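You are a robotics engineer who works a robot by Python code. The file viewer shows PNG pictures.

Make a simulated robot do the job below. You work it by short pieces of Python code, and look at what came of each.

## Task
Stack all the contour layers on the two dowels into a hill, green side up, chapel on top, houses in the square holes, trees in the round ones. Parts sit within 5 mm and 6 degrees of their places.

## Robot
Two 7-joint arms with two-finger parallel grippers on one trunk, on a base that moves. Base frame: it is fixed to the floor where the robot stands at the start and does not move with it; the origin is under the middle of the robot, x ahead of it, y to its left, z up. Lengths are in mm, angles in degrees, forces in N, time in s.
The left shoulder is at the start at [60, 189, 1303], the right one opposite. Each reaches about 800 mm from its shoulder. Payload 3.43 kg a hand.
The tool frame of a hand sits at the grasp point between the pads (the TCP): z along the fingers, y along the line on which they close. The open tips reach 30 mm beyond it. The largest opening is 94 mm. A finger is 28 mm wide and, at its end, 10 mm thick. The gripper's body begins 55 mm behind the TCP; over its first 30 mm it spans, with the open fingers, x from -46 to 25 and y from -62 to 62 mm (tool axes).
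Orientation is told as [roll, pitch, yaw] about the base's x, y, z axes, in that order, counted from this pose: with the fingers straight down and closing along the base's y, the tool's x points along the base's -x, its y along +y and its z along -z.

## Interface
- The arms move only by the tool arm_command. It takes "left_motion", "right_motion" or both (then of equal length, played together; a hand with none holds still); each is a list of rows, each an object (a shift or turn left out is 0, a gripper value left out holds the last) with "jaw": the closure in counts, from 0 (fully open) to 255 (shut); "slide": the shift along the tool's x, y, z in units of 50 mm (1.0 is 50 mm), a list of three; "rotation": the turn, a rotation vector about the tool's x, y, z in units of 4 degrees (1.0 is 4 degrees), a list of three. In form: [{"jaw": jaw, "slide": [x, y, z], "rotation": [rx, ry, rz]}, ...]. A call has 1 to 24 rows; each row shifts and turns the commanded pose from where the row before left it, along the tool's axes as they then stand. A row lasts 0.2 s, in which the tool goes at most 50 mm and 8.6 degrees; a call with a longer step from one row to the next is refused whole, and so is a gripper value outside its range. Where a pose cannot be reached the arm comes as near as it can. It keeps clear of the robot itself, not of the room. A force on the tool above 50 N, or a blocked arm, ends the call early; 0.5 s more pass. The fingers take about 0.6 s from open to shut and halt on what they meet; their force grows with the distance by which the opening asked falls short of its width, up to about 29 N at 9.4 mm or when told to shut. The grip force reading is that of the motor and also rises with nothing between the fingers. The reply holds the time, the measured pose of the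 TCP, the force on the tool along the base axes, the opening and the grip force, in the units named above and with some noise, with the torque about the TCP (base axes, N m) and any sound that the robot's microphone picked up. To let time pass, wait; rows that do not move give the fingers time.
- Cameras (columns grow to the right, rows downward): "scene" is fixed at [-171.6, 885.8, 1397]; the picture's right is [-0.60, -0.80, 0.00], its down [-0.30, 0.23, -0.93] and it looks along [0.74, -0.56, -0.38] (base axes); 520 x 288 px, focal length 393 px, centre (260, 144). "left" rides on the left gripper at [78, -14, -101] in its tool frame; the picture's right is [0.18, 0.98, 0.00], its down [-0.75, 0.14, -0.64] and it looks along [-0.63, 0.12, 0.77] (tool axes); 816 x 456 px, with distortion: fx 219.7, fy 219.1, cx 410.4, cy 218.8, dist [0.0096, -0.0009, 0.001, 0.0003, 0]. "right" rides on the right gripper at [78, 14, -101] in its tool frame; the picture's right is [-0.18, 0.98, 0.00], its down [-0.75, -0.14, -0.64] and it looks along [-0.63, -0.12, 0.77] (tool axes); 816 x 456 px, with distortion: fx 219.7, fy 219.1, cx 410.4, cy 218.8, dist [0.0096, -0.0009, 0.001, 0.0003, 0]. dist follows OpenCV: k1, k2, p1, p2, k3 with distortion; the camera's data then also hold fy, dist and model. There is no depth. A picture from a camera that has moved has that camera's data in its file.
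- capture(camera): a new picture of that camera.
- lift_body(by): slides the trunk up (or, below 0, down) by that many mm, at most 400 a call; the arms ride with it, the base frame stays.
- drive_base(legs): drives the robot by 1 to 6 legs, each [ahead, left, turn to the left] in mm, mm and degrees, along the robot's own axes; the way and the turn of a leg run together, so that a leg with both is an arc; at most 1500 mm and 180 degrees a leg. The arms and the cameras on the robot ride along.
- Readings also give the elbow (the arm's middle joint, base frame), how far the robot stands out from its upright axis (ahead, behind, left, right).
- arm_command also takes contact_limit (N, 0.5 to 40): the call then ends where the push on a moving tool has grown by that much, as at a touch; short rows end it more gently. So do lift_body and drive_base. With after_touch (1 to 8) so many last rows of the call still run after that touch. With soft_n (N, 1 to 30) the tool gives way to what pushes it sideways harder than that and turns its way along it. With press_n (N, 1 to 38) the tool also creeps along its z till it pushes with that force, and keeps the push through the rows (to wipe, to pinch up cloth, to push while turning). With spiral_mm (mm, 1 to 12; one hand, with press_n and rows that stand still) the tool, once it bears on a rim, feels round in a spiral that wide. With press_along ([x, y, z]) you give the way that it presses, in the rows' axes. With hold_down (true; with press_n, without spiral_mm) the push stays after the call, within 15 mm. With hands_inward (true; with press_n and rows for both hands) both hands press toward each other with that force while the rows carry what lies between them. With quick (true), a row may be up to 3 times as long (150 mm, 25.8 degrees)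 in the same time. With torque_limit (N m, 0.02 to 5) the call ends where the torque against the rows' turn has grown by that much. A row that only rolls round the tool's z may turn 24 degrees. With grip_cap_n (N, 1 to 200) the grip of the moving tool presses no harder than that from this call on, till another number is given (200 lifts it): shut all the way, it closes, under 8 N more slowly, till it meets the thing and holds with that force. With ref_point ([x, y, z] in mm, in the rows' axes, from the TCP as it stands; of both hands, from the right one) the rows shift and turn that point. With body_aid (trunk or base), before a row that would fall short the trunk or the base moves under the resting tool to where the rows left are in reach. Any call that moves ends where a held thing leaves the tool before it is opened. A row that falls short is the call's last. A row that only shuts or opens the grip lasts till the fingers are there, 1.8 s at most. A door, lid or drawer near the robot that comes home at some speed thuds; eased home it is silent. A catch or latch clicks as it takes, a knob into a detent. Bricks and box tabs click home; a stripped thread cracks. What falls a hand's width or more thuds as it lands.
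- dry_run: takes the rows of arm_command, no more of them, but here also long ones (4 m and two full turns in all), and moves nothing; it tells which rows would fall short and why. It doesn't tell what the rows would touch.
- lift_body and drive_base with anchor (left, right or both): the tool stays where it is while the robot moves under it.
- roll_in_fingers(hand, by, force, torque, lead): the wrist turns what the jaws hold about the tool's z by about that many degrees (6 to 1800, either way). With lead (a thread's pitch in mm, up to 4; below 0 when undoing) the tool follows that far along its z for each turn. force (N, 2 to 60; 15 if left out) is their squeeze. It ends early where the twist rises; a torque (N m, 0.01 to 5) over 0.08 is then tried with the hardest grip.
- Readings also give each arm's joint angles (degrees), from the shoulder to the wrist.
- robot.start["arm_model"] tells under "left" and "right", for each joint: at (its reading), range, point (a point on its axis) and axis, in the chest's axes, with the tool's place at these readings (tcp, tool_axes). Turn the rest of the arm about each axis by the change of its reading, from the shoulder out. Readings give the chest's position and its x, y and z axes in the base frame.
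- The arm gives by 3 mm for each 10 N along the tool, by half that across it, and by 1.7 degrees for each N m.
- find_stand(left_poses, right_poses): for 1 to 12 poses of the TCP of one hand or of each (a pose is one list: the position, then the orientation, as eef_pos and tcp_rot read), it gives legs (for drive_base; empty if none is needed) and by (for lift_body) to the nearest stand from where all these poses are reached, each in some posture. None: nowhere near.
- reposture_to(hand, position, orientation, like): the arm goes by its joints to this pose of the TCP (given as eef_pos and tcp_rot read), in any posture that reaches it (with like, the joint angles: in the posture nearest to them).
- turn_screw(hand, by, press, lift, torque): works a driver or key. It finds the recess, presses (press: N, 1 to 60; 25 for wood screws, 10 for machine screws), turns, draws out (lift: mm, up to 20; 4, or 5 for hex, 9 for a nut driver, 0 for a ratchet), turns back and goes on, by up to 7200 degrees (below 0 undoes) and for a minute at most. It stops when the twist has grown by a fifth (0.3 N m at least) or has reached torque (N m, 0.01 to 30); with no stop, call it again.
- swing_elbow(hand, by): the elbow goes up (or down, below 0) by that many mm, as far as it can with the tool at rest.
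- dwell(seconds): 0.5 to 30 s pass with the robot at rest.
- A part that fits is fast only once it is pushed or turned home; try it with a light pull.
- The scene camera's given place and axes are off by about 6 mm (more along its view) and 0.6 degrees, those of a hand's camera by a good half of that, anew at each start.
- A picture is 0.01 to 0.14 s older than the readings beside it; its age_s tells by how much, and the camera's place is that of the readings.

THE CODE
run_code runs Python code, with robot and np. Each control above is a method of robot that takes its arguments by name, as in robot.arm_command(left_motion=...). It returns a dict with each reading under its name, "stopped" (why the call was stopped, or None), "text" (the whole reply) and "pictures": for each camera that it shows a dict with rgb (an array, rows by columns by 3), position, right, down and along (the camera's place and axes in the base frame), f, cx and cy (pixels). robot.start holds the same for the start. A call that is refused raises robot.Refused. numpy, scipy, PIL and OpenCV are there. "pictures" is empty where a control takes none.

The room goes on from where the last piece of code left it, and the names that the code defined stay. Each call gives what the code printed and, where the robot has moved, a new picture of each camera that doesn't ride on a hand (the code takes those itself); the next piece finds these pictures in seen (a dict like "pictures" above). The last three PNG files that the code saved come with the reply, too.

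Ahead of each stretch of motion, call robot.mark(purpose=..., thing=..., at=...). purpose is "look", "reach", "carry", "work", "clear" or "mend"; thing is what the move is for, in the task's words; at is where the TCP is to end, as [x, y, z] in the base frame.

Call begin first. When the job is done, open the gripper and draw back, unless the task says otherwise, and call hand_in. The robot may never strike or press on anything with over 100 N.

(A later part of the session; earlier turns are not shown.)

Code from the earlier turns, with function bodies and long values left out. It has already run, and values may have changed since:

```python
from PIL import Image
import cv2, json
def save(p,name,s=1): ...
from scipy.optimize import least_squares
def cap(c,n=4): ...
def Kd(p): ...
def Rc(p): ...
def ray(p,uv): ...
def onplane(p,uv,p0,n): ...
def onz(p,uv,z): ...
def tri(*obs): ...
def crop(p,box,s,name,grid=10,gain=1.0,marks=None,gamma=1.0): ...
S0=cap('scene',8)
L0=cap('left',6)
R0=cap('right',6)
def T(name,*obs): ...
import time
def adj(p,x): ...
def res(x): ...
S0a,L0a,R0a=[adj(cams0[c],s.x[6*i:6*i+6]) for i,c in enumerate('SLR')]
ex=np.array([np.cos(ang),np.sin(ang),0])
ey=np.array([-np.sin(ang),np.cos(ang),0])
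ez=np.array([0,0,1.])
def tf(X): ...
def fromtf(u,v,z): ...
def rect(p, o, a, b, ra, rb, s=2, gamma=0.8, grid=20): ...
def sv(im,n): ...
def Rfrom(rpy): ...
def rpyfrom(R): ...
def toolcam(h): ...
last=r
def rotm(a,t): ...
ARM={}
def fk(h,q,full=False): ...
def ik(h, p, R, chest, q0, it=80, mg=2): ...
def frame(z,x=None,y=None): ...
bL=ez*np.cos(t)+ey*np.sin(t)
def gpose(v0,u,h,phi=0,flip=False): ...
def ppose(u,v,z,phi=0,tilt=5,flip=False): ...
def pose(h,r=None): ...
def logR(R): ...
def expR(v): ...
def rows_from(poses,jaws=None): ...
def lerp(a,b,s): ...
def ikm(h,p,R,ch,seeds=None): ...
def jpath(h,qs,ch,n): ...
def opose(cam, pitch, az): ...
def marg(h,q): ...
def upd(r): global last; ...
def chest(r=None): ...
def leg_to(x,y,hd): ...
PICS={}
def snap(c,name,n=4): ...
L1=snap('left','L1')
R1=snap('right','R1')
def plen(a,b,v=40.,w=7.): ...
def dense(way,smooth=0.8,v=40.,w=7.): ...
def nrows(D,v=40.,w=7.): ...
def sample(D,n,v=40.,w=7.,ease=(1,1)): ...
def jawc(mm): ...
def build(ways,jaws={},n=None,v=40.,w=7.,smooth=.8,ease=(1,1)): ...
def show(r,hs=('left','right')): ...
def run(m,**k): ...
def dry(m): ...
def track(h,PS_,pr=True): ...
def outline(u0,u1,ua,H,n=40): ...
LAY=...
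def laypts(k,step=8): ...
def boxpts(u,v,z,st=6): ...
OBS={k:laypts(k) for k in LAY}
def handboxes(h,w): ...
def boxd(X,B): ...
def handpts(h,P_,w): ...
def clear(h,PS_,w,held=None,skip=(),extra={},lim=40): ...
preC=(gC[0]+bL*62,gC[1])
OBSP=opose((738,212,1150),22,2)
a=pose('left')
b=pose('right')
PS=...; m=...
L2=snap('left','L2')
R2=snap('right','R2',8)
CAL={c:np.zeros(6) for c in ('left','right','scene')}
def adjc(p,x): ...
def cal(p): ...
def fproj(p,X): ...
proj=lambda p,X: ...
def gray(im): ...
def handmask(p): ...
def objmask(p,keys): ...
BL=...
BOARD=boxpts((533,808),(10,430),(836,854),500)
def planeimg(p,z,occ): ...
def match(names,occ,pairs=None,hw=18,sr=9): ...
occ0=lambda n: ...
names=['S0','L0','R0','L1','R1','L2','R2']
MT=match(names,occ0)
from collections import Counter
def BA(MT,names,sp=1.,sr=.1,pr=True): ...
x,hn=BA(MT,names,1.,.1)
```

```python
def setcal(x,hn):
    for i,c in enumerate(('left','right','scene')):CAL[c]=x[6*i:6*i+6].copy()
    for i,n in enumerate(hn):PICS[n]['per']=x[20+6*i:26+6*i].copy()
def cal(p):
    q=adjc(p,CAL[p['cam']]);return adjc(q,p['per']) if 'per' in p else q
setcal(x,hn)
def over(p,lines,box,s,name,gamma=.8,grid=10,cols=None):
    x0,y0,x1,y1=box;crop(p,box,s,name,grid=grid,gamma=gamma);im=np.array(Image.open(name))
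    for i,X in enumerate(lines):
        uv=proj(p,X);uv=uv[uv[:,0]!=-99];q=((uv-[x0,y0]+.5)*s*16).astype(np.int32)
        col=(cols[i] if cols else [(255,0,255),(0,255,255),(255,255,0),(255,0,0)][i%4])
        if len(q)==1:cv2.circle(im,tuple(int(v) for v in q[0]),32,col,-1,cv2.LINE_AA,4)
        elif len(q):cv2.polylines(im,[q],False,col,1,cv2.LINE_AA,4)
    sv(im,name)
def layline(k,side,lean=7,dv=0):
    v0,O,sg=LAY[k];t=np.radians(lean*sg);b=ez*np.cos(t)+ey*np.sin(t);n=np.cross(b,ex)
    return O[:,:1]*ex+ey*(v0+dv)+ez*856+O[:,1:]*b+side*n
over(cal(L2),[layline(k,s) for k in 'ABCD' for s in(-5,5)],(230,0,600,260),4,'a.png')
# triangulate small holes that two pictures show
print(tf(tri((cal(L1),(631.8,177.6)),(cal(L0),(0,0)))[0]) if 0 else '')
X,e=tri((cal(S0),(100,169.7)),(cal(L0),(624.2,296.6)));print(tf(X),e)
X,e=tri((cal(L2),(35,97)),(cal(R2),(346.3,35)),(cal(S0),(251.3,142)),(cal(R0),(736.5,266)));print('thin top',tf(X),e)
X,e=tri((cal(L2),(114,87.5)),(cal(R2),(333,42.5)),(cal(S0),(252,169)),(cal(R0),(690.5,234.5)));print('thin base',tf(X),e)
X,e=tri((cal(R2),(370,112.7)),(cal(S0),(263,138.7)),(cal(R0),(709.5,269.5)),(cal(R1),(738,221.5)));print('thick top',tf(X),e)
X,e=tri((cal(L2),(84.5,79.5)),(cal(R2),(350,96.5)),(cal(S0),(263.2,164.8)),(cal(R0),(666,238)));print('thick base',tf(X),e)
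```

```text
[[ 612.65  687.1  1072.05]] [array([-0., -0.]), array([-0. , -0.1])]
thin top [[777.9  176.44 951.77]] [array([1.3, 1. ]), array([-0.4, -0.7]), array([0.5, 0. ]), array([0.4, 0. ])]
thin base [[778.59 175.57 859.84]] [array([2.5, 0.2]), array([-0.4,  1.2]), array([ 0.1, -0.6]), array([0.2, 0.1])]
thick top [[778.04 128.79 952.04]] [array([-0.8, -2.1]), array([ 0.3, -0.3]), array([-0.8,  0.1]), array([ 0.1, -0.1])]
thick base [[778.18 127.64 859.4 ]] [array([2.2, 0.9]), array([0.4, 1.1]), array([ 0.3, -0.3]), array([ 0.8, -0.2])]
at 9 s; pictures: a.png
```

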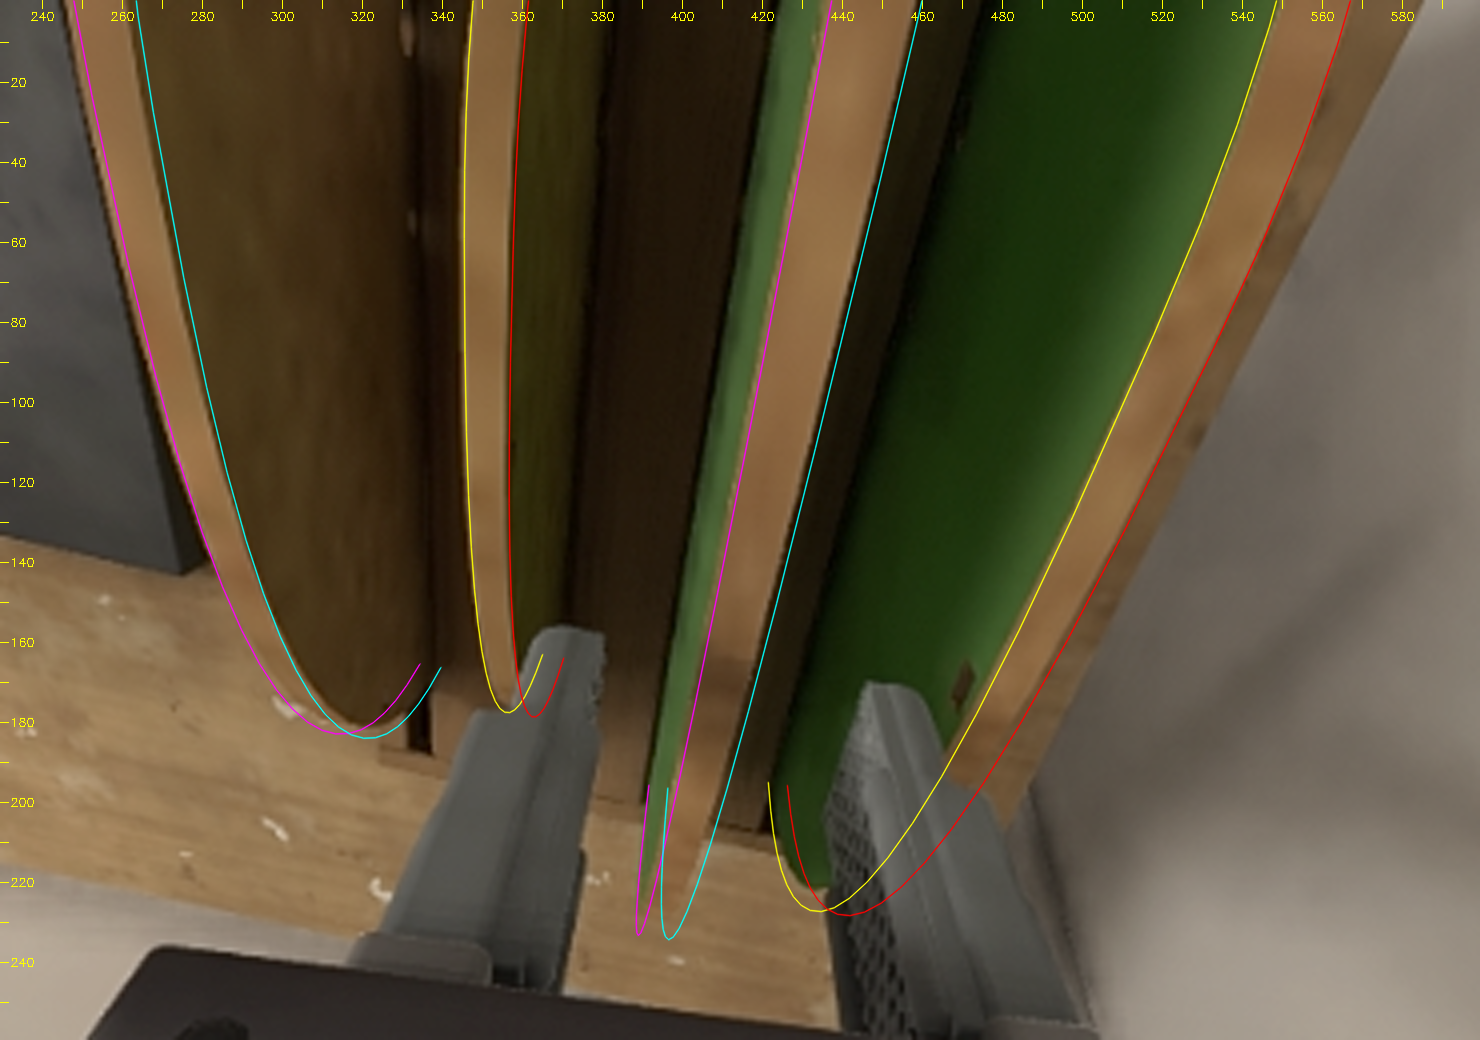

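```python
from scipy.ndimage import distance_transform_edt,map_coordinates
from scipy.interpolate import BSpline
SH=fromtf(4,1.5,4)
for k in OBS:
    if k in LAY: OBS[k]=OBS[k]+fromtf(2,0,3)
    else: OBS[k]=OBS[k]+SH
D1=fromtf(778.1,128.5,952);D2=fromtf(778.1,176.3,952);ZB=859.
def chestpts():
    c=chest();Rz=rotm([0,0,1],np.radians(c[3]))
    g=lambda B:np.array(np.meshgrid(*[np.linspace(a,b,int((b-a)/8)+2) for a,b in B])).reshape(3,-1).T
    X=np.vstack([g(((60,135),(-275,275),(-225,-100))),g(((60,130),(120,260),(-100,70))),g(((60,130),(-260,-120),(-100,70))),g(((20,70),(-120,120),(-500,-200)))])
    return X@Rz.T+c[:3]
def armpts(h):
    c=chest();Rz=rotm([0,0,1],np.radians(c[3]));pts=fk(h,last[h+'_joint angles'],True)[2]@Rz.T+c[:3]
    rs=np.random.RandomState(0).randn(80,3);rs/=np.linalg.norm(rs,axis=1)[:,None]
    L=np.vstack([np.linspace(pts[i],pts[i+1],25) for i in (1,2,3,4)])
    return np.vstack([(L[:,None]+rs*55).reshape(-1,3),handpts(h,pose(h),last[h+'_grip_width'])])
GO=np.array([150,-500,800.]);GS=5.;GN=(190,300,170)
def mksdf(X):
    V=np.ones(GN,bool);I=np.round((X-GO)/GS).astype(int);I=I[((I>=0)&(I<GN)).all(1)];V[tuple(I.T)]=False
    return (distance_transform_edt(V)*GS).astype(np.float32)
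def sdf(F,X): return map_coordinates(F,((X-GO)/GS).reshape(-1,3).T,order=1,mode='nearest').reshape(X.shape[:-1])
def fkw(h,q,c):
    p,R=fk(h,q);Rz=rotm([0,0,1],np.radians(c[3]));return Rz@p+c[:3],Rz@R
def optpath(h,qs,F,pts,mg,c,N=26,nc=8,dirs=None):
    # qs: start, guesses..., goal (joint space); pts: moving points in the tool frame
    qs=np.array(qs,float);kn=np.r_[[0]*3,np.linspace(0,1,nc-2),[1]*3];s=np.linspace(0,1,N)
    B=BSpline.design_matrix(s,kn,3).toarray();gv=np.array([kn[i+1:i+4].mean() for i in range(nc)])
    C0=np.array([np.interp(gv,np.linspace(0,1,len(qs)),qs[:,j]) for j in range(7)]).T;rg=ARM[h]['rg']
    def full(x): return B@np.vstack([qs[0],x.reshape(-1,7),qs[-1]])
    def geo(Q):
        Ps=[fkw(h,q,c) for q in Q];p=np.array([a[0] for a in Ps]);R=np.array([a[1] for a in Ps])
        return p,R,sdf(F,np.einsum('nij,kj->nki',R,pts)+p[:,None])
    p,R,d=geo(full(C0[1:-1].ravel()))
    M=np.minimum(mg,np.minimum(d[0].min()+s*mg*6,d[-1].min()+(1-s)*mg*6))
    def res(x):
        Q=full(x);p,R,d=geo(Q)
        r=[np.diff(p,axis=0).ravel()/40,np.diff(R,axis=0).ravel()*6,np.diff(Q,axis=0).ravel()/20,np.diff(p,2,axis=0).ravel()/10,np.diff(R,2,axis=0).ravel()*15]
        r.append(np.sqrt((np.maximum(0,M[:,None]-d)**2).sum(1)+1e-9)*.25)
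        r.append(np.maximum(0,np.maximum(rg[:,0]+6-Q,Q-rg[:,1]+6))[1:-1].ravel()*.6)
        r.append(Q[:,4]*np.exp(-(Q[:,5]/25)**2)*.12)
        r.append(np.maximum(0,min(-46,qs[-1][0],qs[0][0])-Q[:,0]))
        if dirs is not None:
            for i,dv in dirs:
                e=p[i]-p[0 if i>0 else -1];r.append((e-dv*(e@dv))*.4);r.append((R[i]-R[0 if i>0 else -1]).ravel()*20)
        return np.concatenate(r)
    so=least_squares(res,C0[1:-1].ravel(),diff_step=None,x_scale=10,max_nfev=60,jac=lambda x:np.array([(res(x+e*.1)-r0)/.1 for r0 in [res(x)] for e in np.eye(len(x))]).T)
    Q=full(so.x);p,R,d=geo(Q)
    return Q,[(a,b) for a,b in zip(p,R)],d.min(1)
def heldof(k,G,step=14):
    X=laypts(k,step)+fromtf(2,0,3);return (X-G[0])@G[1]
def ikh(h,P_,q0):
    q,e1,e2=ik(h,*P_,chest(),q0)
    if e1>.5 or e2>.3:print('IK short',e1,e2)
    return q
c=chest();gC=gpose(657.5,700,206);HC=heldof('C',gC)
def placepose(hm,tilt=0,dz=0,du=0,dv=0,sg=-1,yaw=0):
    # hm: midpoint of the two holes (mid-thickness) in the tool frame; its underside goes dz over the dowel tops
    d=ex*np.cos(np.radians(yaw))+ey*np.sin(np.radians(yaw));R=frame(d*np.cos(np.radians(tilt))-ez*np.sin(np.radians(tilt)),y=sg*ez)
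    return (D1+D2)/2+fromtf(du,dv,5+dz)-R@hm,R
hmC=gC[1].T@(fromtf(616,658,859)+bL*13-gC[0]);print(hmC)
hov=placepose(hmC,0,20,-8);print(tf(hov[0]))
t0=time.time()
F=mksdf(np.vstack([v for k,v in OBS.items() if k!='C']+[chestpts(),armpts('right')]))
up=(gC[0]+bL*45,gC[1]);q0=ikh('left',up,last['left_joint angles']);q1=ikh('left',hov,[-47,62,68,64,75,-93,102])
mp=np.vstack([HC,handpts('left',(np.zeros(3),np.eye(3)),10)[::5]])
Q,PP,dd=optpath('left',[q0,[66,20,10,100,3,48,-50],[45,5,35,100,0,20,-20],[10,15,50,90,0,-25,40],[-25,40,65,75,45,-75,85],q1],F,mp,28,c)
print(time.time()-t0);print(np.c_[Q,[tf(a[0])[0] for a in PP],dd].round(0))
```

```text
[ 84.     0.13 189.96]
[[580.14 236.4  977.13]]
33.52850794792175
[[  61.   47.    6.   83.    8.   48.  -39.  700.  688. 1105.   28.]
 [  61.   44.   -2.   96.    7.   44.  -40.  683.  682. 1128.   43.]
 [  61.   40.   -7.  106.    6.   39.  -42.  665.  674. 1148.   37.]
 [  61.   35.   -9.  116.    5.   34.  -44.  649.  664. 1166.   31.]
 [  61.   30.  -11.  123.    4.   30.  -45.  634.  655. 1186.   29.]
 [  60.   24.  -13.  129.    3.   27.  -45.  622.  647. 1208.   30.]
 [  60.   20.  -15.  133.    2.   27.  -43.  612.  640. 1232.   34.]
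 [  59.   16.  -18.  136.    0.   28.  -39.  607.  632. 1255.   43.]
 [  57.   13.  -20.  139.   -1.   28.  -33.  608.  619. 1275.   59.]
 [  53.   10.  -20.  140.   -0.   25.  -26.  619.  598. 1287.   50.]
 [  47.    7.  -16.  141.    2.   18.  -17.  639.  564. 1290.   25.]
 [  38.    4.   -9.  142.    6.    6.   -8.  662.  515. 1282.   24.]
 [  28.    2.    2.  142.   11.  -11.    2.  678.  458. 1268.   75.]
 [  16.    1.   15.  141.   19.  -30.   13.  681.  405. 1249.   69.]
 [   4.    2.   28.  138.   28.  -49.   23.  673.  364. 1229.   77.]
 [  -8.    5.   39.  131.   37.  -65.   33.  661.  330. 1208.   46.]
 [ -19.   12.   49.  122.   47.  -78.   42.  646.  299. 1183.   30.]
 [ -28.   21.   55.  111.   56.  -86.   50.  628.  271. 1153.   27.]
 [ -36.   32.   59.  100.   64.  -92.   58.  607.  253. 1118.   20.]
 [ -42.   42.   60.   92.   71.  -95.   65.  587.  244. 1085.   20.]
 [ -45.   52.   57.   87.   75.  -97.   73.  574.  241. 1056.   23.]
 [ -46.   60.   51.   87.   76.  -98.   81.  570.  240. 1037.   23.]
 [ -45.   66.   45.   89.   75.  -98.   88.  573.  240. 1023.   22.]
 [ -44.   69.   43.   88.   73.  -98.   94.  579.  238. 1010.   24.]
 [ -43.   68.   49.   81.   72.  -96.   99.  583.  236.  995.   22.]
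 [ -44.   63.   66.   63.   72.  -93.  101.  580.  236.  977.   17.]]
at 9 s; pictures: none, as the robot has not moved
```

```python
robot.mark(purpose='reach',thing='largest contour layer',at=list(gC[0]))
m,PS=build({'left':[gC]},v=25)
m['left_motion']+=[dict(jaw=255)]
r=run(m)
GC=pose('left');L3=snap('left','L3',2)
if r['stopped'] is None and 6<r['left_grip_width']<12:
    robot.mark(purpose='carry',thing='largest contour layer',at=list(hov[0]))
    m,PS=build({'left':[(GC[0]+bL*45,GC[1])]},v=25)
    m['left_motion']+=[{},{}]
    r=run(m)
L4=snap('left','L4',2);S4=snap('scene','S4',2)
crop(L3,(230,0,600,260),3,'a.png');crop(L4,(230,0,600,260),3,'b.png')
over(cal(S4),[np.array([fromtf(0,0,0)])]+[X[None] for X in chestpts()[::37]],(0,0,520,288),3,'c.png',grid=0)
```

```text
t 11.5 stopped None chest [148.5, 318.4, 1302.1]
  left [667.9, 715.2, 1059.9] uvz [ 702.04  681.72 1059.9 ] [-7.1, 0.0, 3.0] F [-0.8, 0.0, 0.9] None T [0.1, -0.1, -0.09] w 14.2 28.8 q [61.1, 51.0, 7.7, 82.7, 8.9, 42.7, -39.8]
  >> left joints allow a turn about the tool's z of: [130.0, -210.0]
at 12 s; pictures: scene, a.png, b.png, c.png
```

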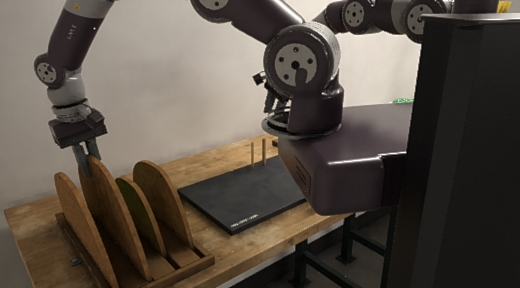

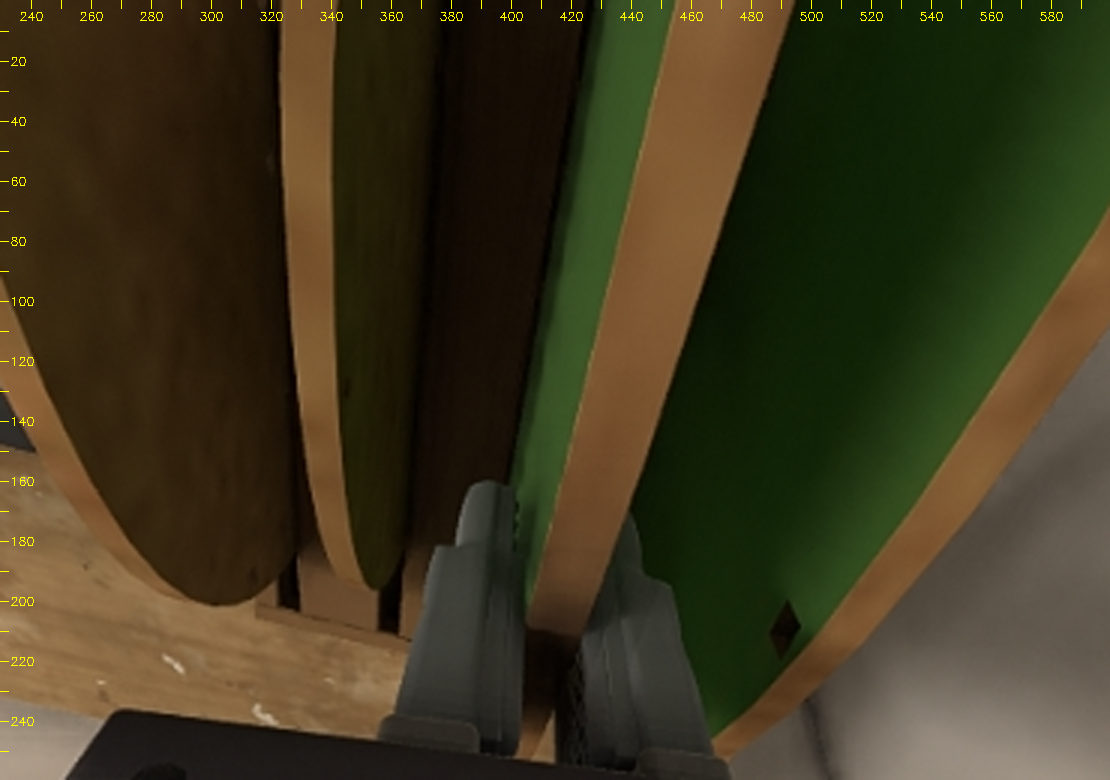

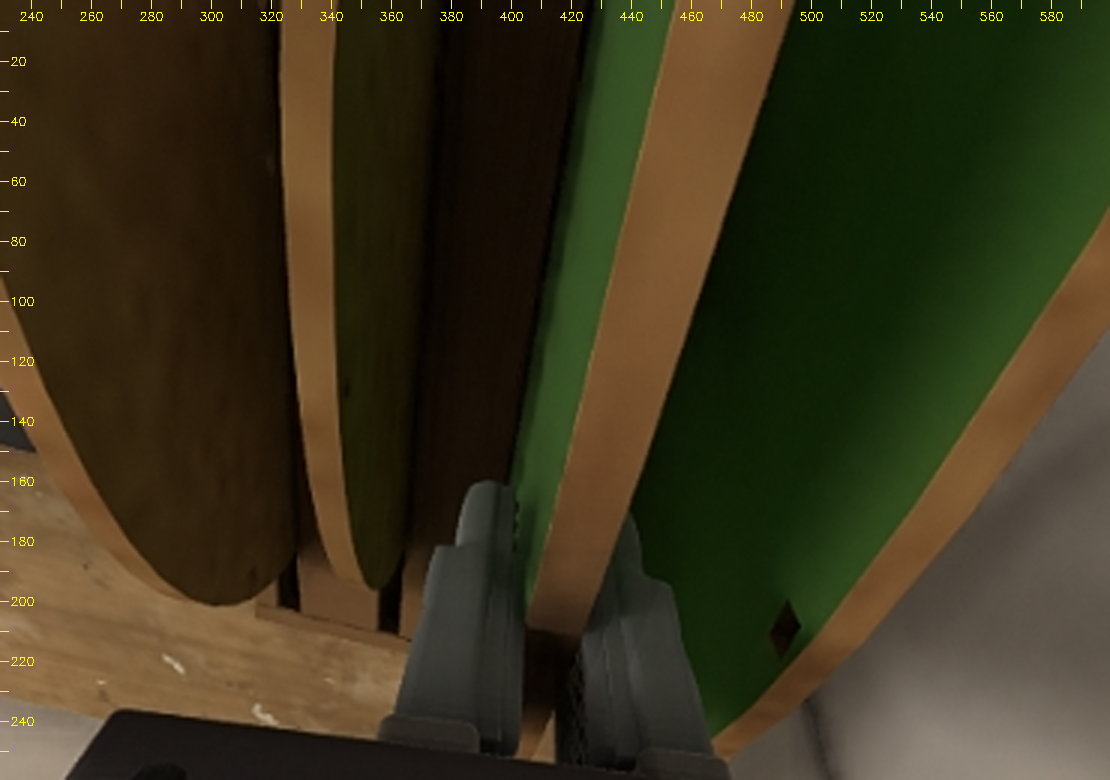

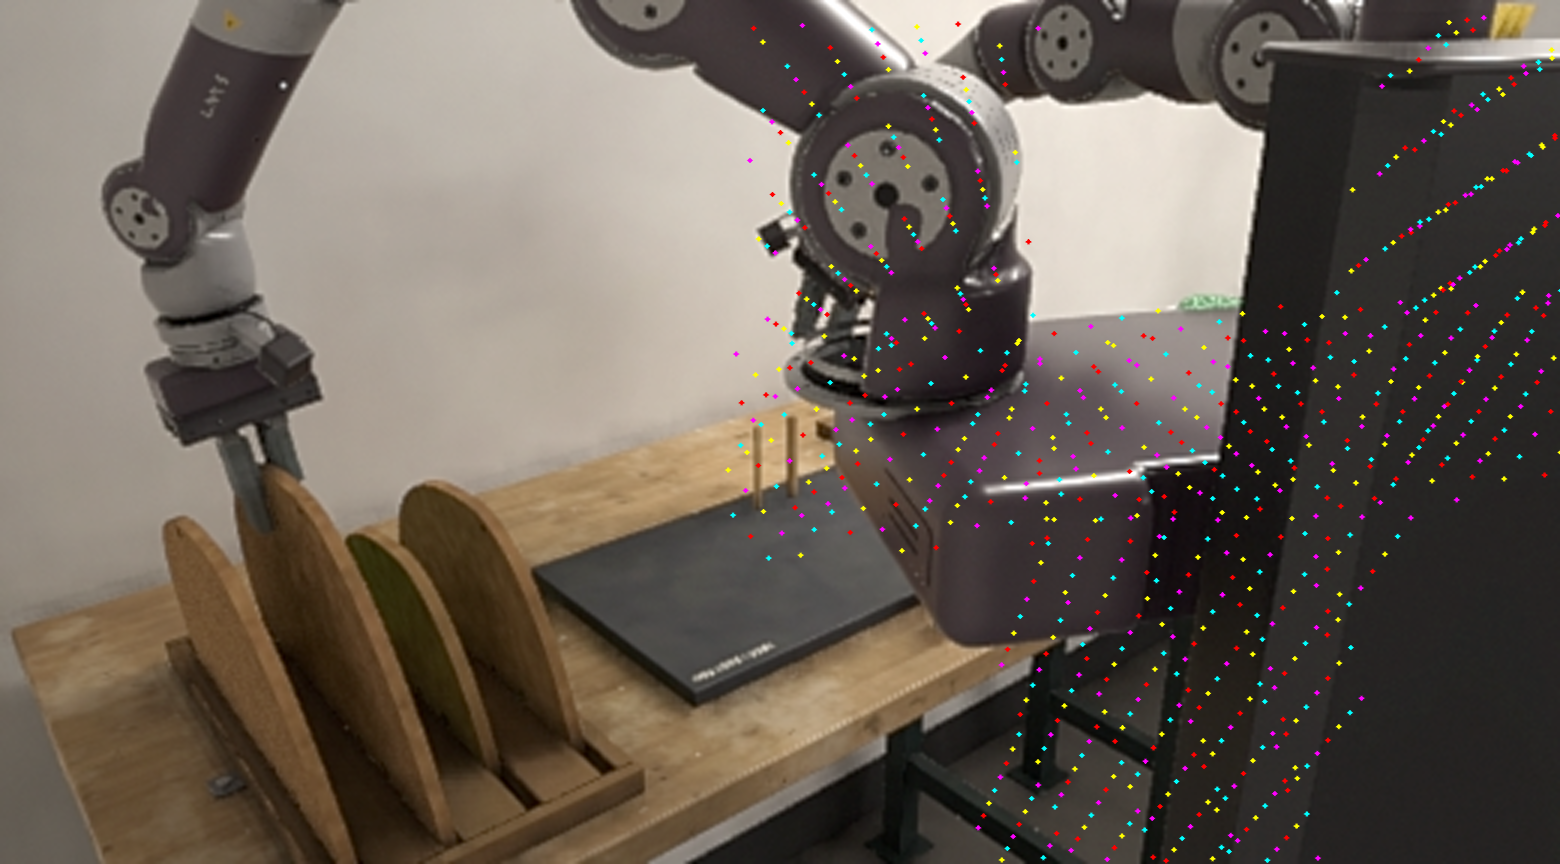

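```python
r=upd(robot.dwell(seconds=.5));show(r,['left'])
L4=snap('left','L4',4)
P_=pose('left');pc=cal(L4)
sv(rect(pc,P_[0]+P_[1][:,0]*14,P_[1][:,1],P_[1][:,2],(-40,40),(45,-60),10,grid=5,gamma=.5),'a.png')
crop(L4,(360,140,480,260),8,'b.png',gamma=.5)
```

```text
t 12.0 stopped None chest [148.5, 318.4, 1302.1]
  left [667.9, 715.2, 1059.9] uvz [ 702.04  681.72 1059.9 ] [-7.1, 0.0, 3.0] F [-0.2, 0.2, 1.8] [-0.24, -0.18, 1.49] T [0.1, 0.11, -0.03] w 14.2 29.3 q [61.1, 50.9, 7.7, 82.7, 8.9, 42.7, -39.8]
at 12 s; pictures: scene, a.png, b.png
```

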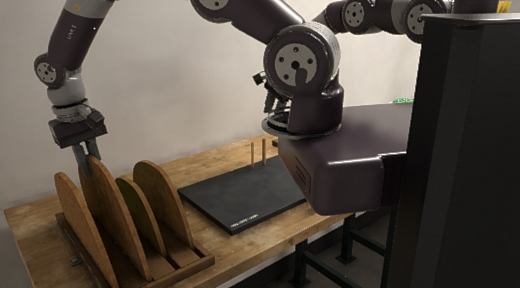

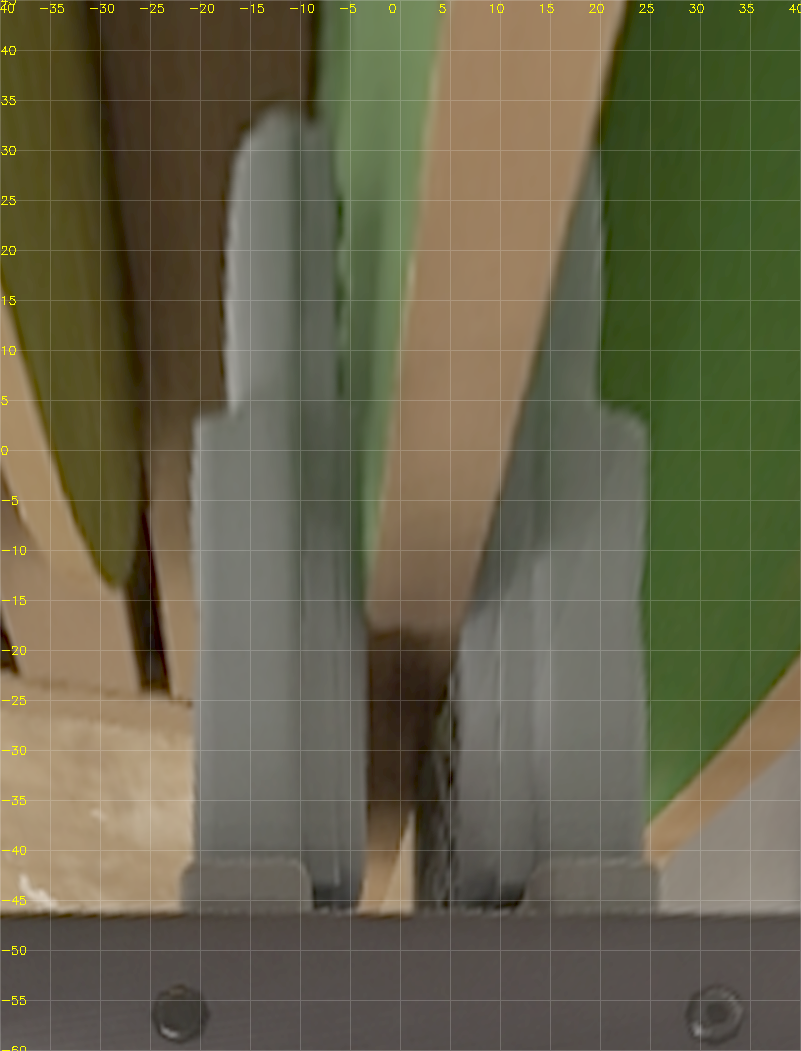

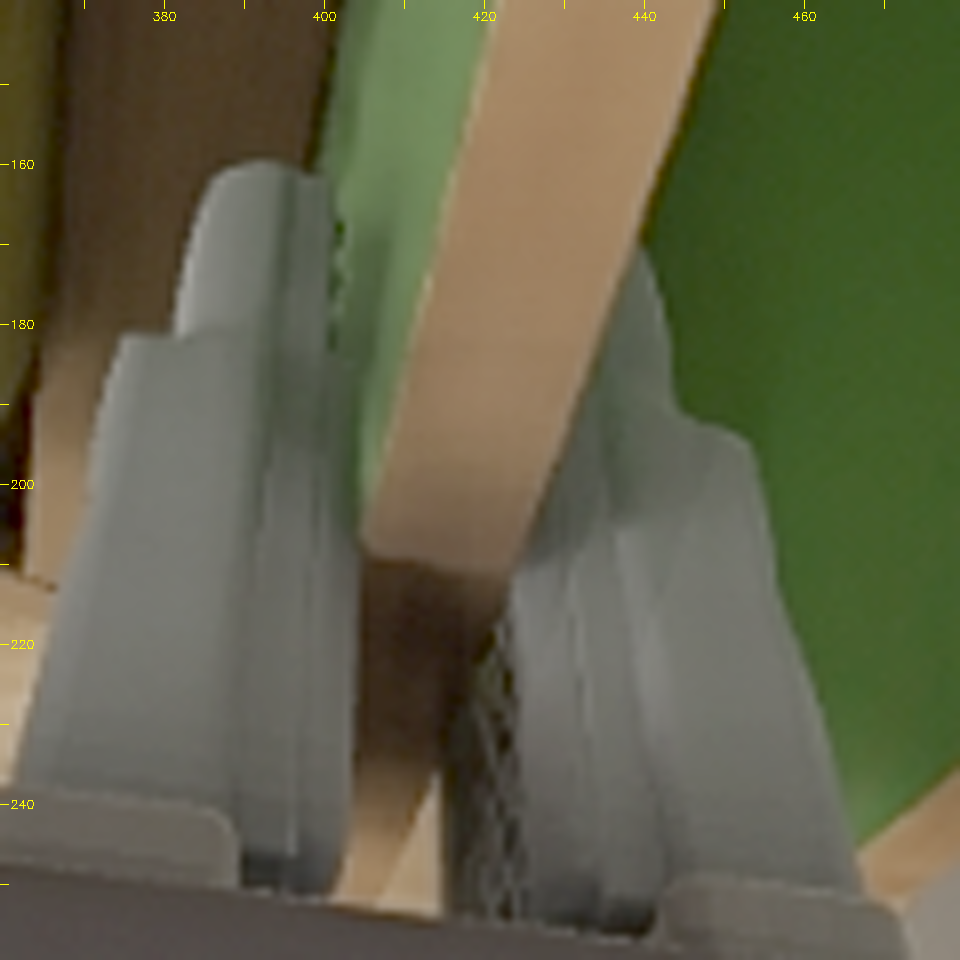

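```python
ims=[]
for p in (R2,L2):
    P_=pose(p['cam'],p['r']);ims.append(rect(cal(p),P_[0]+P_[1][:,0]*12,P_[1][:,1],P_[1][:,2],(-42,42),(45,-55),9,grid=5,gamma=.45))
sv(np.hstack(ims),'a.png')
crop(L0,(280,140,360,250),9,'b.png',gamma=.5)
crop(L0,(460,170,560,275),9,'c.png',gamma=.5)
```

```text
at 12 s; pictures: a.png, b.png, c.png
```

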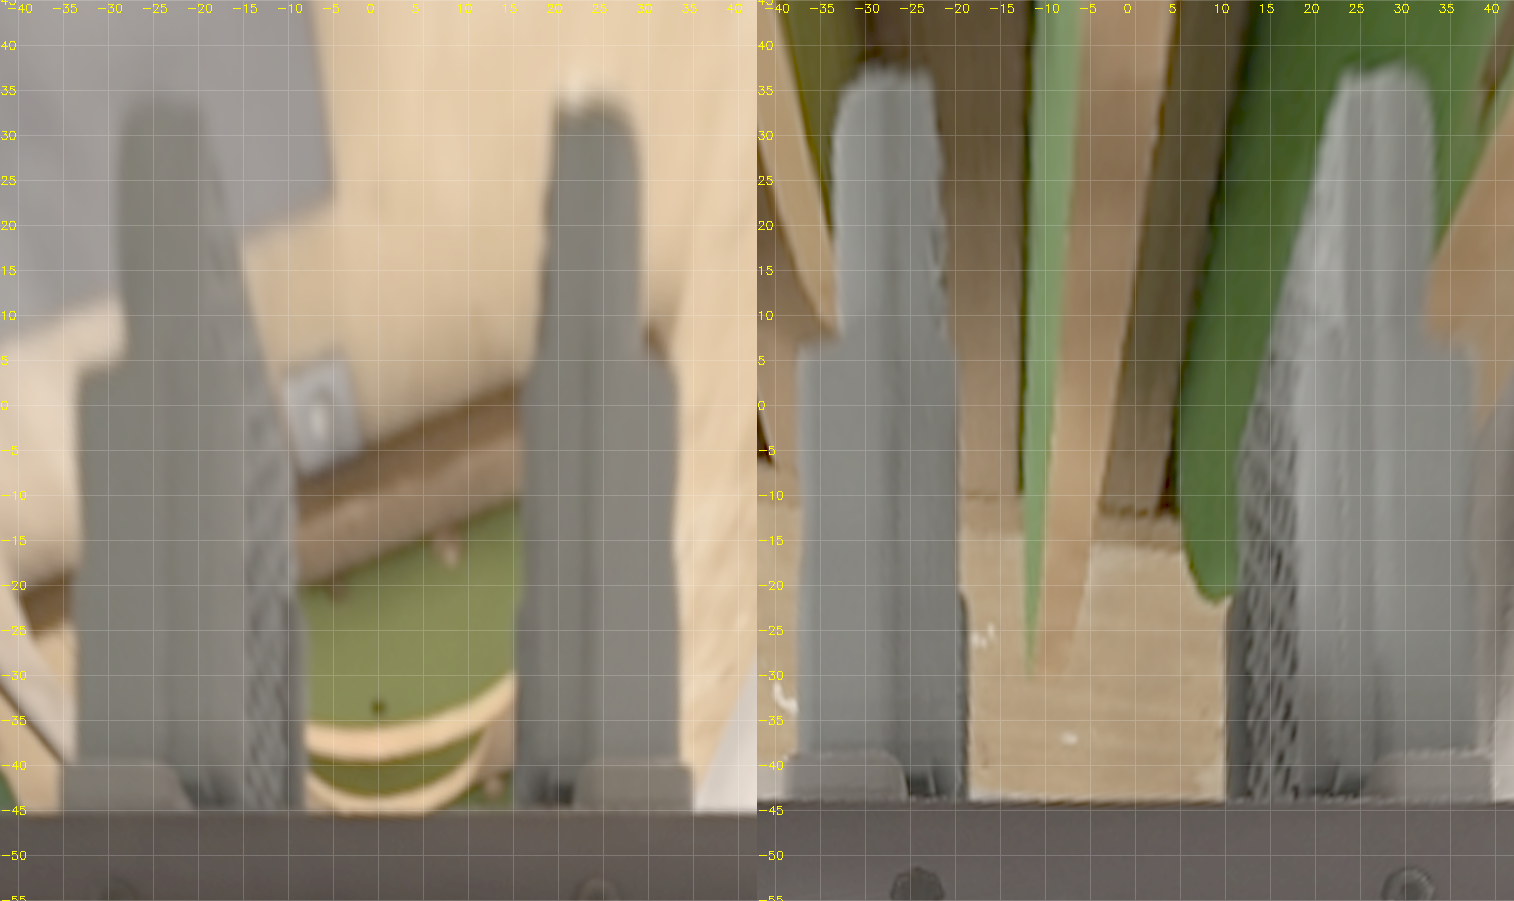

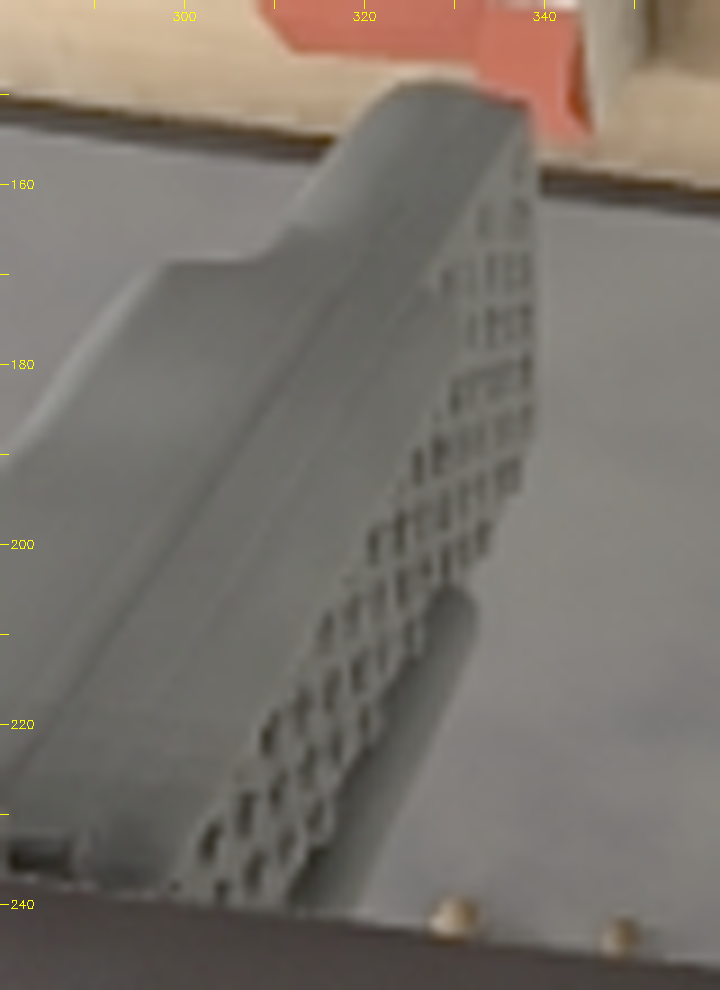

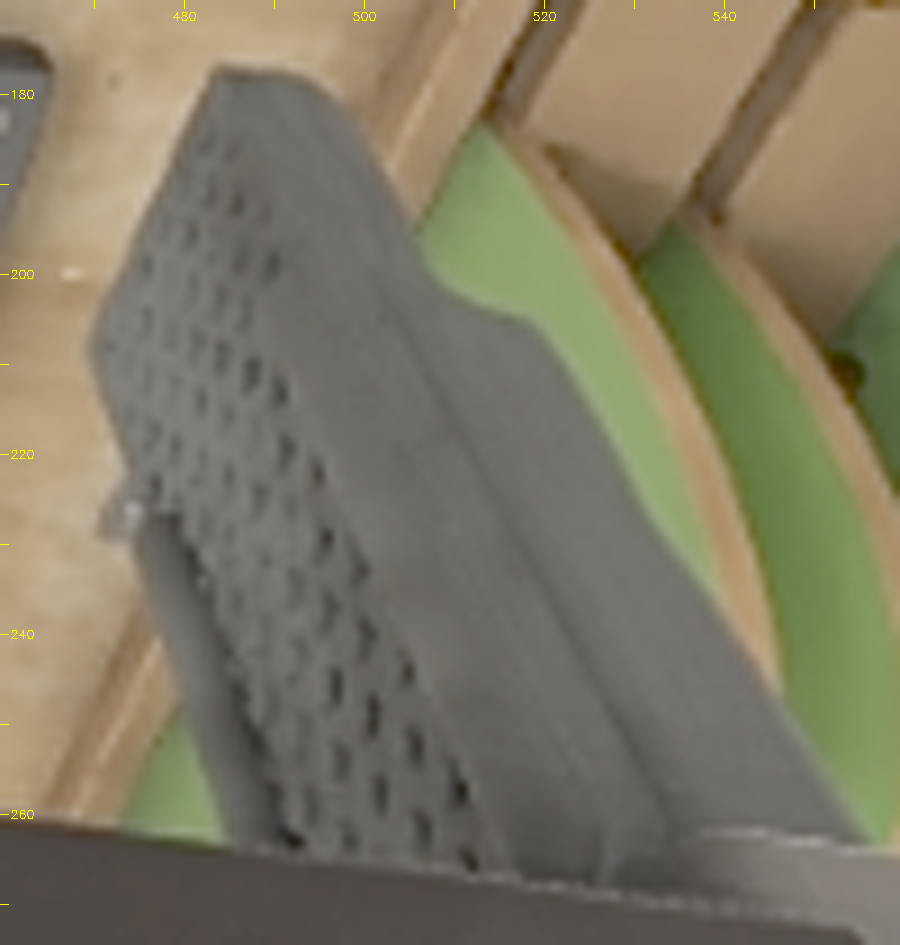

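```python
robot.mark(purpose='carry',thing='largest contour layer',at=list(hov[0]))
m,PS=build({'left':[(GC[0]+bL*45,GC[1])]},v=25)
m['left_motion']+=[{},{},{}]
r=run(m)
L5=snap('left','L5',2);S5=snap('scene','S5',4)
crop(L5,(230,0,600,260),3,'a.png')
hmC=GC[1].T@(fromtf(616,658,859)+bL*13-GC[0]);HC=heldof('C',GC)
P_=pose('left')
over(cal(S5),[(layline('C',s)+fromtf(2,0,3)-GC[0])@GC[1]@P_[1].T+P_[0] for s in(-5,5)],(0,90,240,288),5,'b.png')
```

```text
t 13.4 stopped None chest [148.8, 318.7, 1302.1]
  left [664.2, 722.2, 1105.1] uvz [ 698.69  688.89 1105.1 ] [-7.2, -0.1, 3.1] F [0.2, 0.8, -1.4] [0.11, -0.08, -1.18] T [0.01, -0.04, 0.04] w 14.2 29.4 q [61.7, 46.5, 6.0, 83.6, 8.2, 48.0, -39.2]
  >> left joints allow a turn about the tool's z of: [130.0, -210.0]
at 13 s; pictures: scene, a.png, b.png
```

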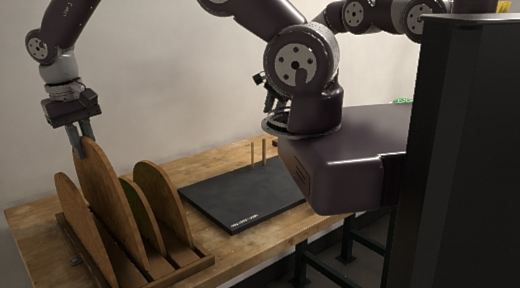

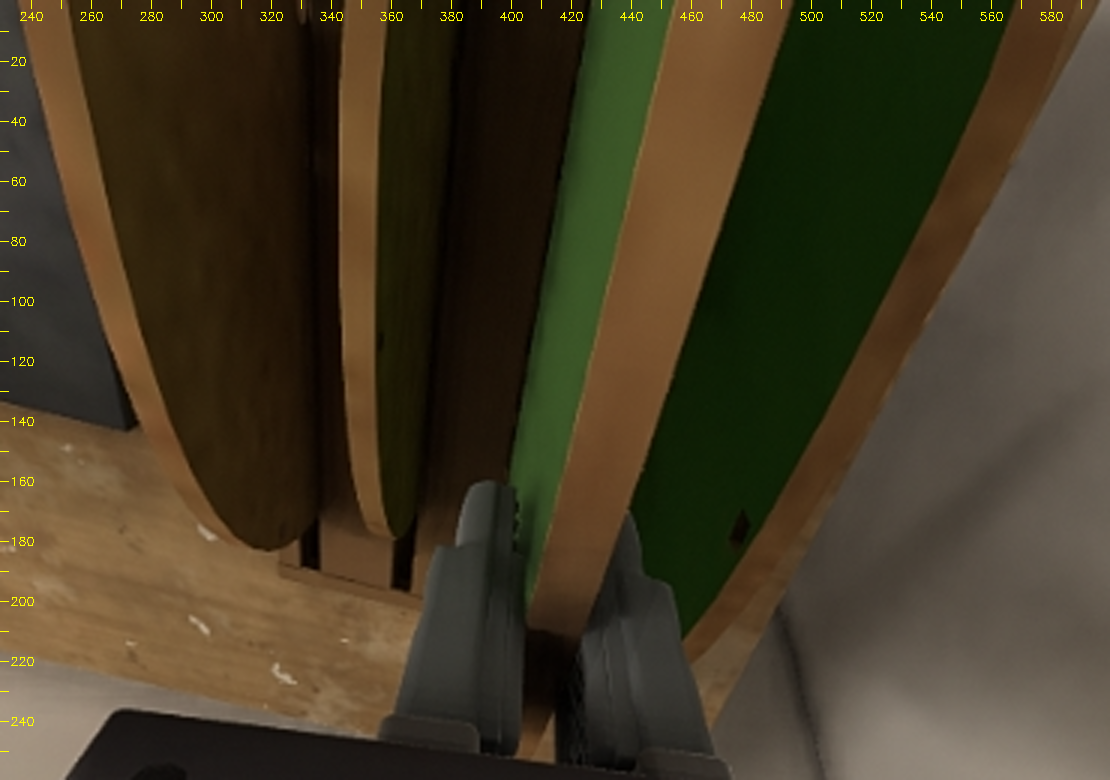

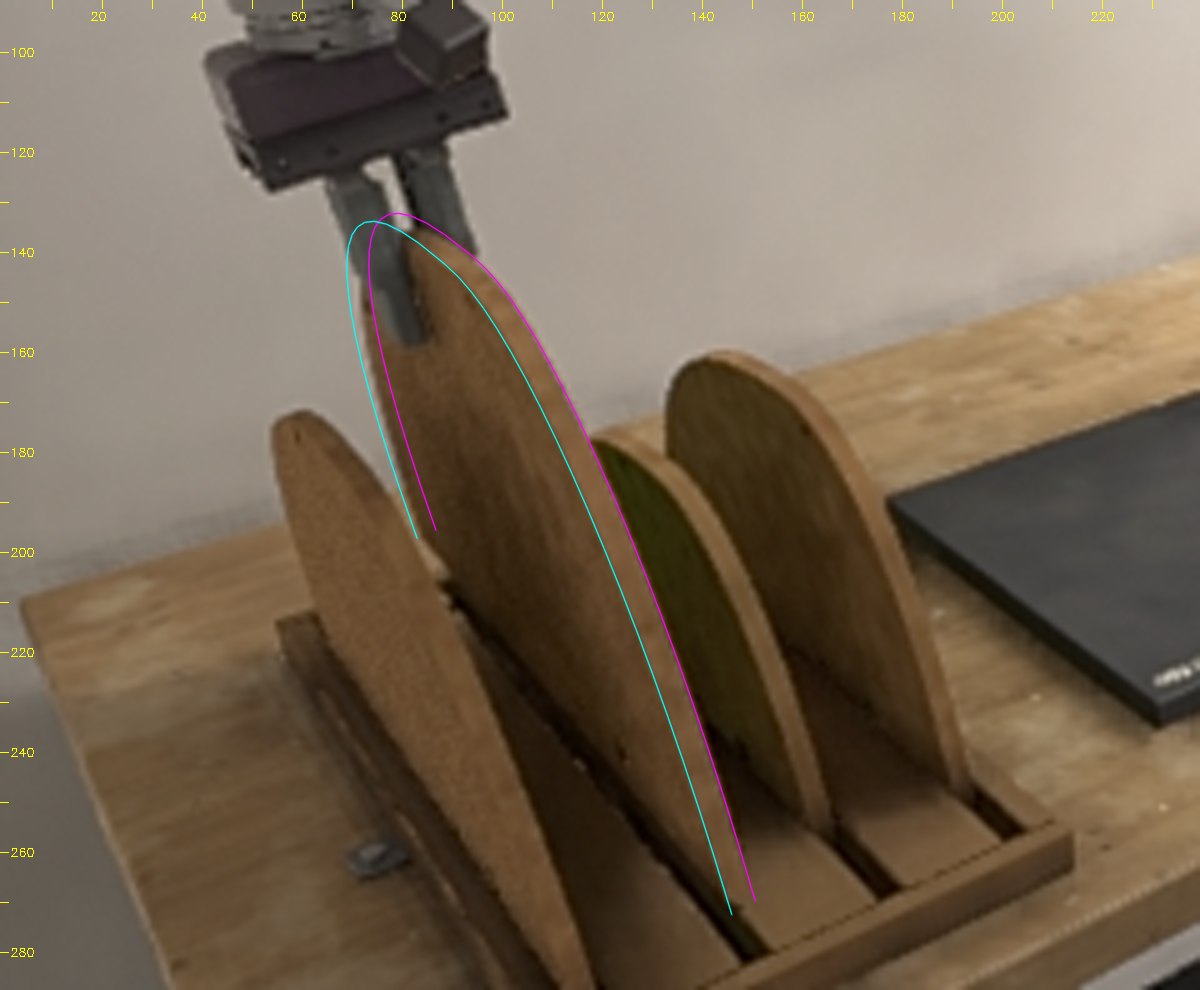

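```python
hov=placepose(hmC,0,18,-6,4);print(tf(hov[0]),hmC)
c=chest()
RA=armpts('right')
F=np.minimum(mksdf(np.vstack([v for k,v in OBS.items() if k!='C']+[chestpts()])),mksdf(RA)-8)
q0=ikh('left',pose('left'),last['left_joint angles']);q1=ikh('left',hov,[-44,62,68,64,75,-93,102])
mp=np.vstack([HC,handpts('left',(np.zeros(3),np.eye(3)),10)[::5]])
ARM['left']['rg0']=ARM['left']['rg'].copy()
Q,PP,dd=optpath('left',[q0,[63,20,0,115,3,35,-45],[48,8,10,120,0,15,-20],[15,10,45,110,15,-40,35],[-20,45,60,80,50,-85,85],q1],F,mp,36,c,N=30,nc=9)
print(np.c_[Q,[tf(a[0])[0] for a in PP],dd].round(0))
m,PS=build({'left':PP[1:]},smooth=0.3,v=42,w=7.2)
clear('left',PS['left'],10,HC,skip=['C'],extra={'rarm':RA,'chest':chestpts()},lim=60)
dry(m)
```

```text
[[582.85 242.52 976.57]] [ 86.12   1.57 189.25]
[[  62.   46.    7.   83.    8.   48.  -39.  699.  689. 1105.   29.]
 [  60.   41.    3.   94.    7.   42.  -39.  691.  675. 1130.   40.]
 [  57.   32.   10.   97.    3.   37.  -35.  689.  660. 1148.   37.]
 [  54.   21.   22.   95.   -1.   32.  -31.  692.  646. 1162.   31.]
 [  52.   11.   33.   93.   -3.   27.  -27.  697.  631. 1176.   28.]
 [  50.    4.   37.   94.   -2.   21.  -26.  706.  620. 1200.   33.]
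 [  50.    1.   31.  101.    3.   16.  -29.  712.  615. 1240.   39.]
 [  51.    0.   20.  111.   10.   12.  -33.  712.  615. 1286.   46.]
 [  52.   -0.    9.  119.   18.    8.  -36.  706.  618. 1326.   50.]
 [  52.   -3.    5.  123.   22.    5.  -36.  699.  619. 1356.   59.]
 [  51.   -9.   12.  120.   22.    5.  -30.  699.  615. 1371.   77.]
 [  49.  -19.   32.  108.   17.    5.  -17.  708.  602. 1365.   71.]
 [  46.  -30.   60.   92.    9.    5.   -0.  724.  584. 1327.   38.]
 [  42.  -40.   88.   75.    0.    4.   18.  740.  557. 1265.   33.]
 [  37.  -45.  110.   62.   -6.   -1.   35.  748.  519. 1195.   42.]
 [  31.  -41.  120.   57.   -9.  -12.   48.  749.  471. 1142.   41.]
 [  26.  -30.  116.   59.   -6.  -28.   57.  747.  423. 1117.   39.]
 [  20.  -14.  105.   66.   -0.  -46.   62.  748.  388. 1111.   41.]
 [  14.    3.   90.   74.    8.  -64.   64.  751.  367. 1110.   49.]
 [   8.   19.   77.   80.   18.  -79.   63.  751.  353. 1109.   62.]
 [   2.   30.   70.   81.   27.  -89.   61.  745.  338. 1105.   57.]
 [  -4.   36.   69.   76.   35.  -94.   58.  736.  320. 1098.   47.]
 [ -10.   38.   73.   68.   42.  -95.   55.  724.  300. 1091.   38.]
 [ -15.   39.   78.   60.   47.  -95.   53.  710.  282. 1081.   30.]
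 [ -19.   41.   82.   53.   52.  -95.   54.  693.  268. 1069.   18.]
 [ -24.   44.   83.   50.   56.  -95.   57.  674.  257. 1054.   16.]
 [ -27.   48.   81.   50.   59.  -97.   63.  654.  250. 1037.   18.]
 [ -32.   54.   76.   53.   62.  -97.   72.  633.  246. 1017.   19.]
 [ -37.   59.   71.   58.   66.  -97.   85.  609.  243.  997.   19.]
 [ -43.   63.   66.   63.   71.  -94.  101.  583.  243.  977.   15.]]
left {('B', 'held'): (33.9, 4.0), ('D', 'hand'): (40.4, 0.0, 'f1'), ('D', 'held'): (30.0, 4.0), ('table', 'held'): (48.4, 0.0), ('racks', 'held'): (27.5, 0.0), ('chest', 'hand'): (55.2, 32.0, 'wrist2'), ('A', 'held'): (20.5, 13.5), ('wall', 'held'): (39.6, 18.0), ('board', 'held'): (52.1, 17.5), ('chapel', 'hand'): (33.3, 33.0, 'wrist'), ('dowels', 'held'): (15.9, 33.0), ('rarm', 'held'): (30.5, 29.0)}
33 rows: left hand would fall short: row 13, 16, 21, 22, 23, 24 (row 13: joint 2 at its end (1 is at the shoulder); short by 37.0 mm and 5.0 degrees; another posture of the arm reaches the last pose; with body_aid the robot looks for a place from which the rows are in reach)
at 13 s; pictures: scene
```

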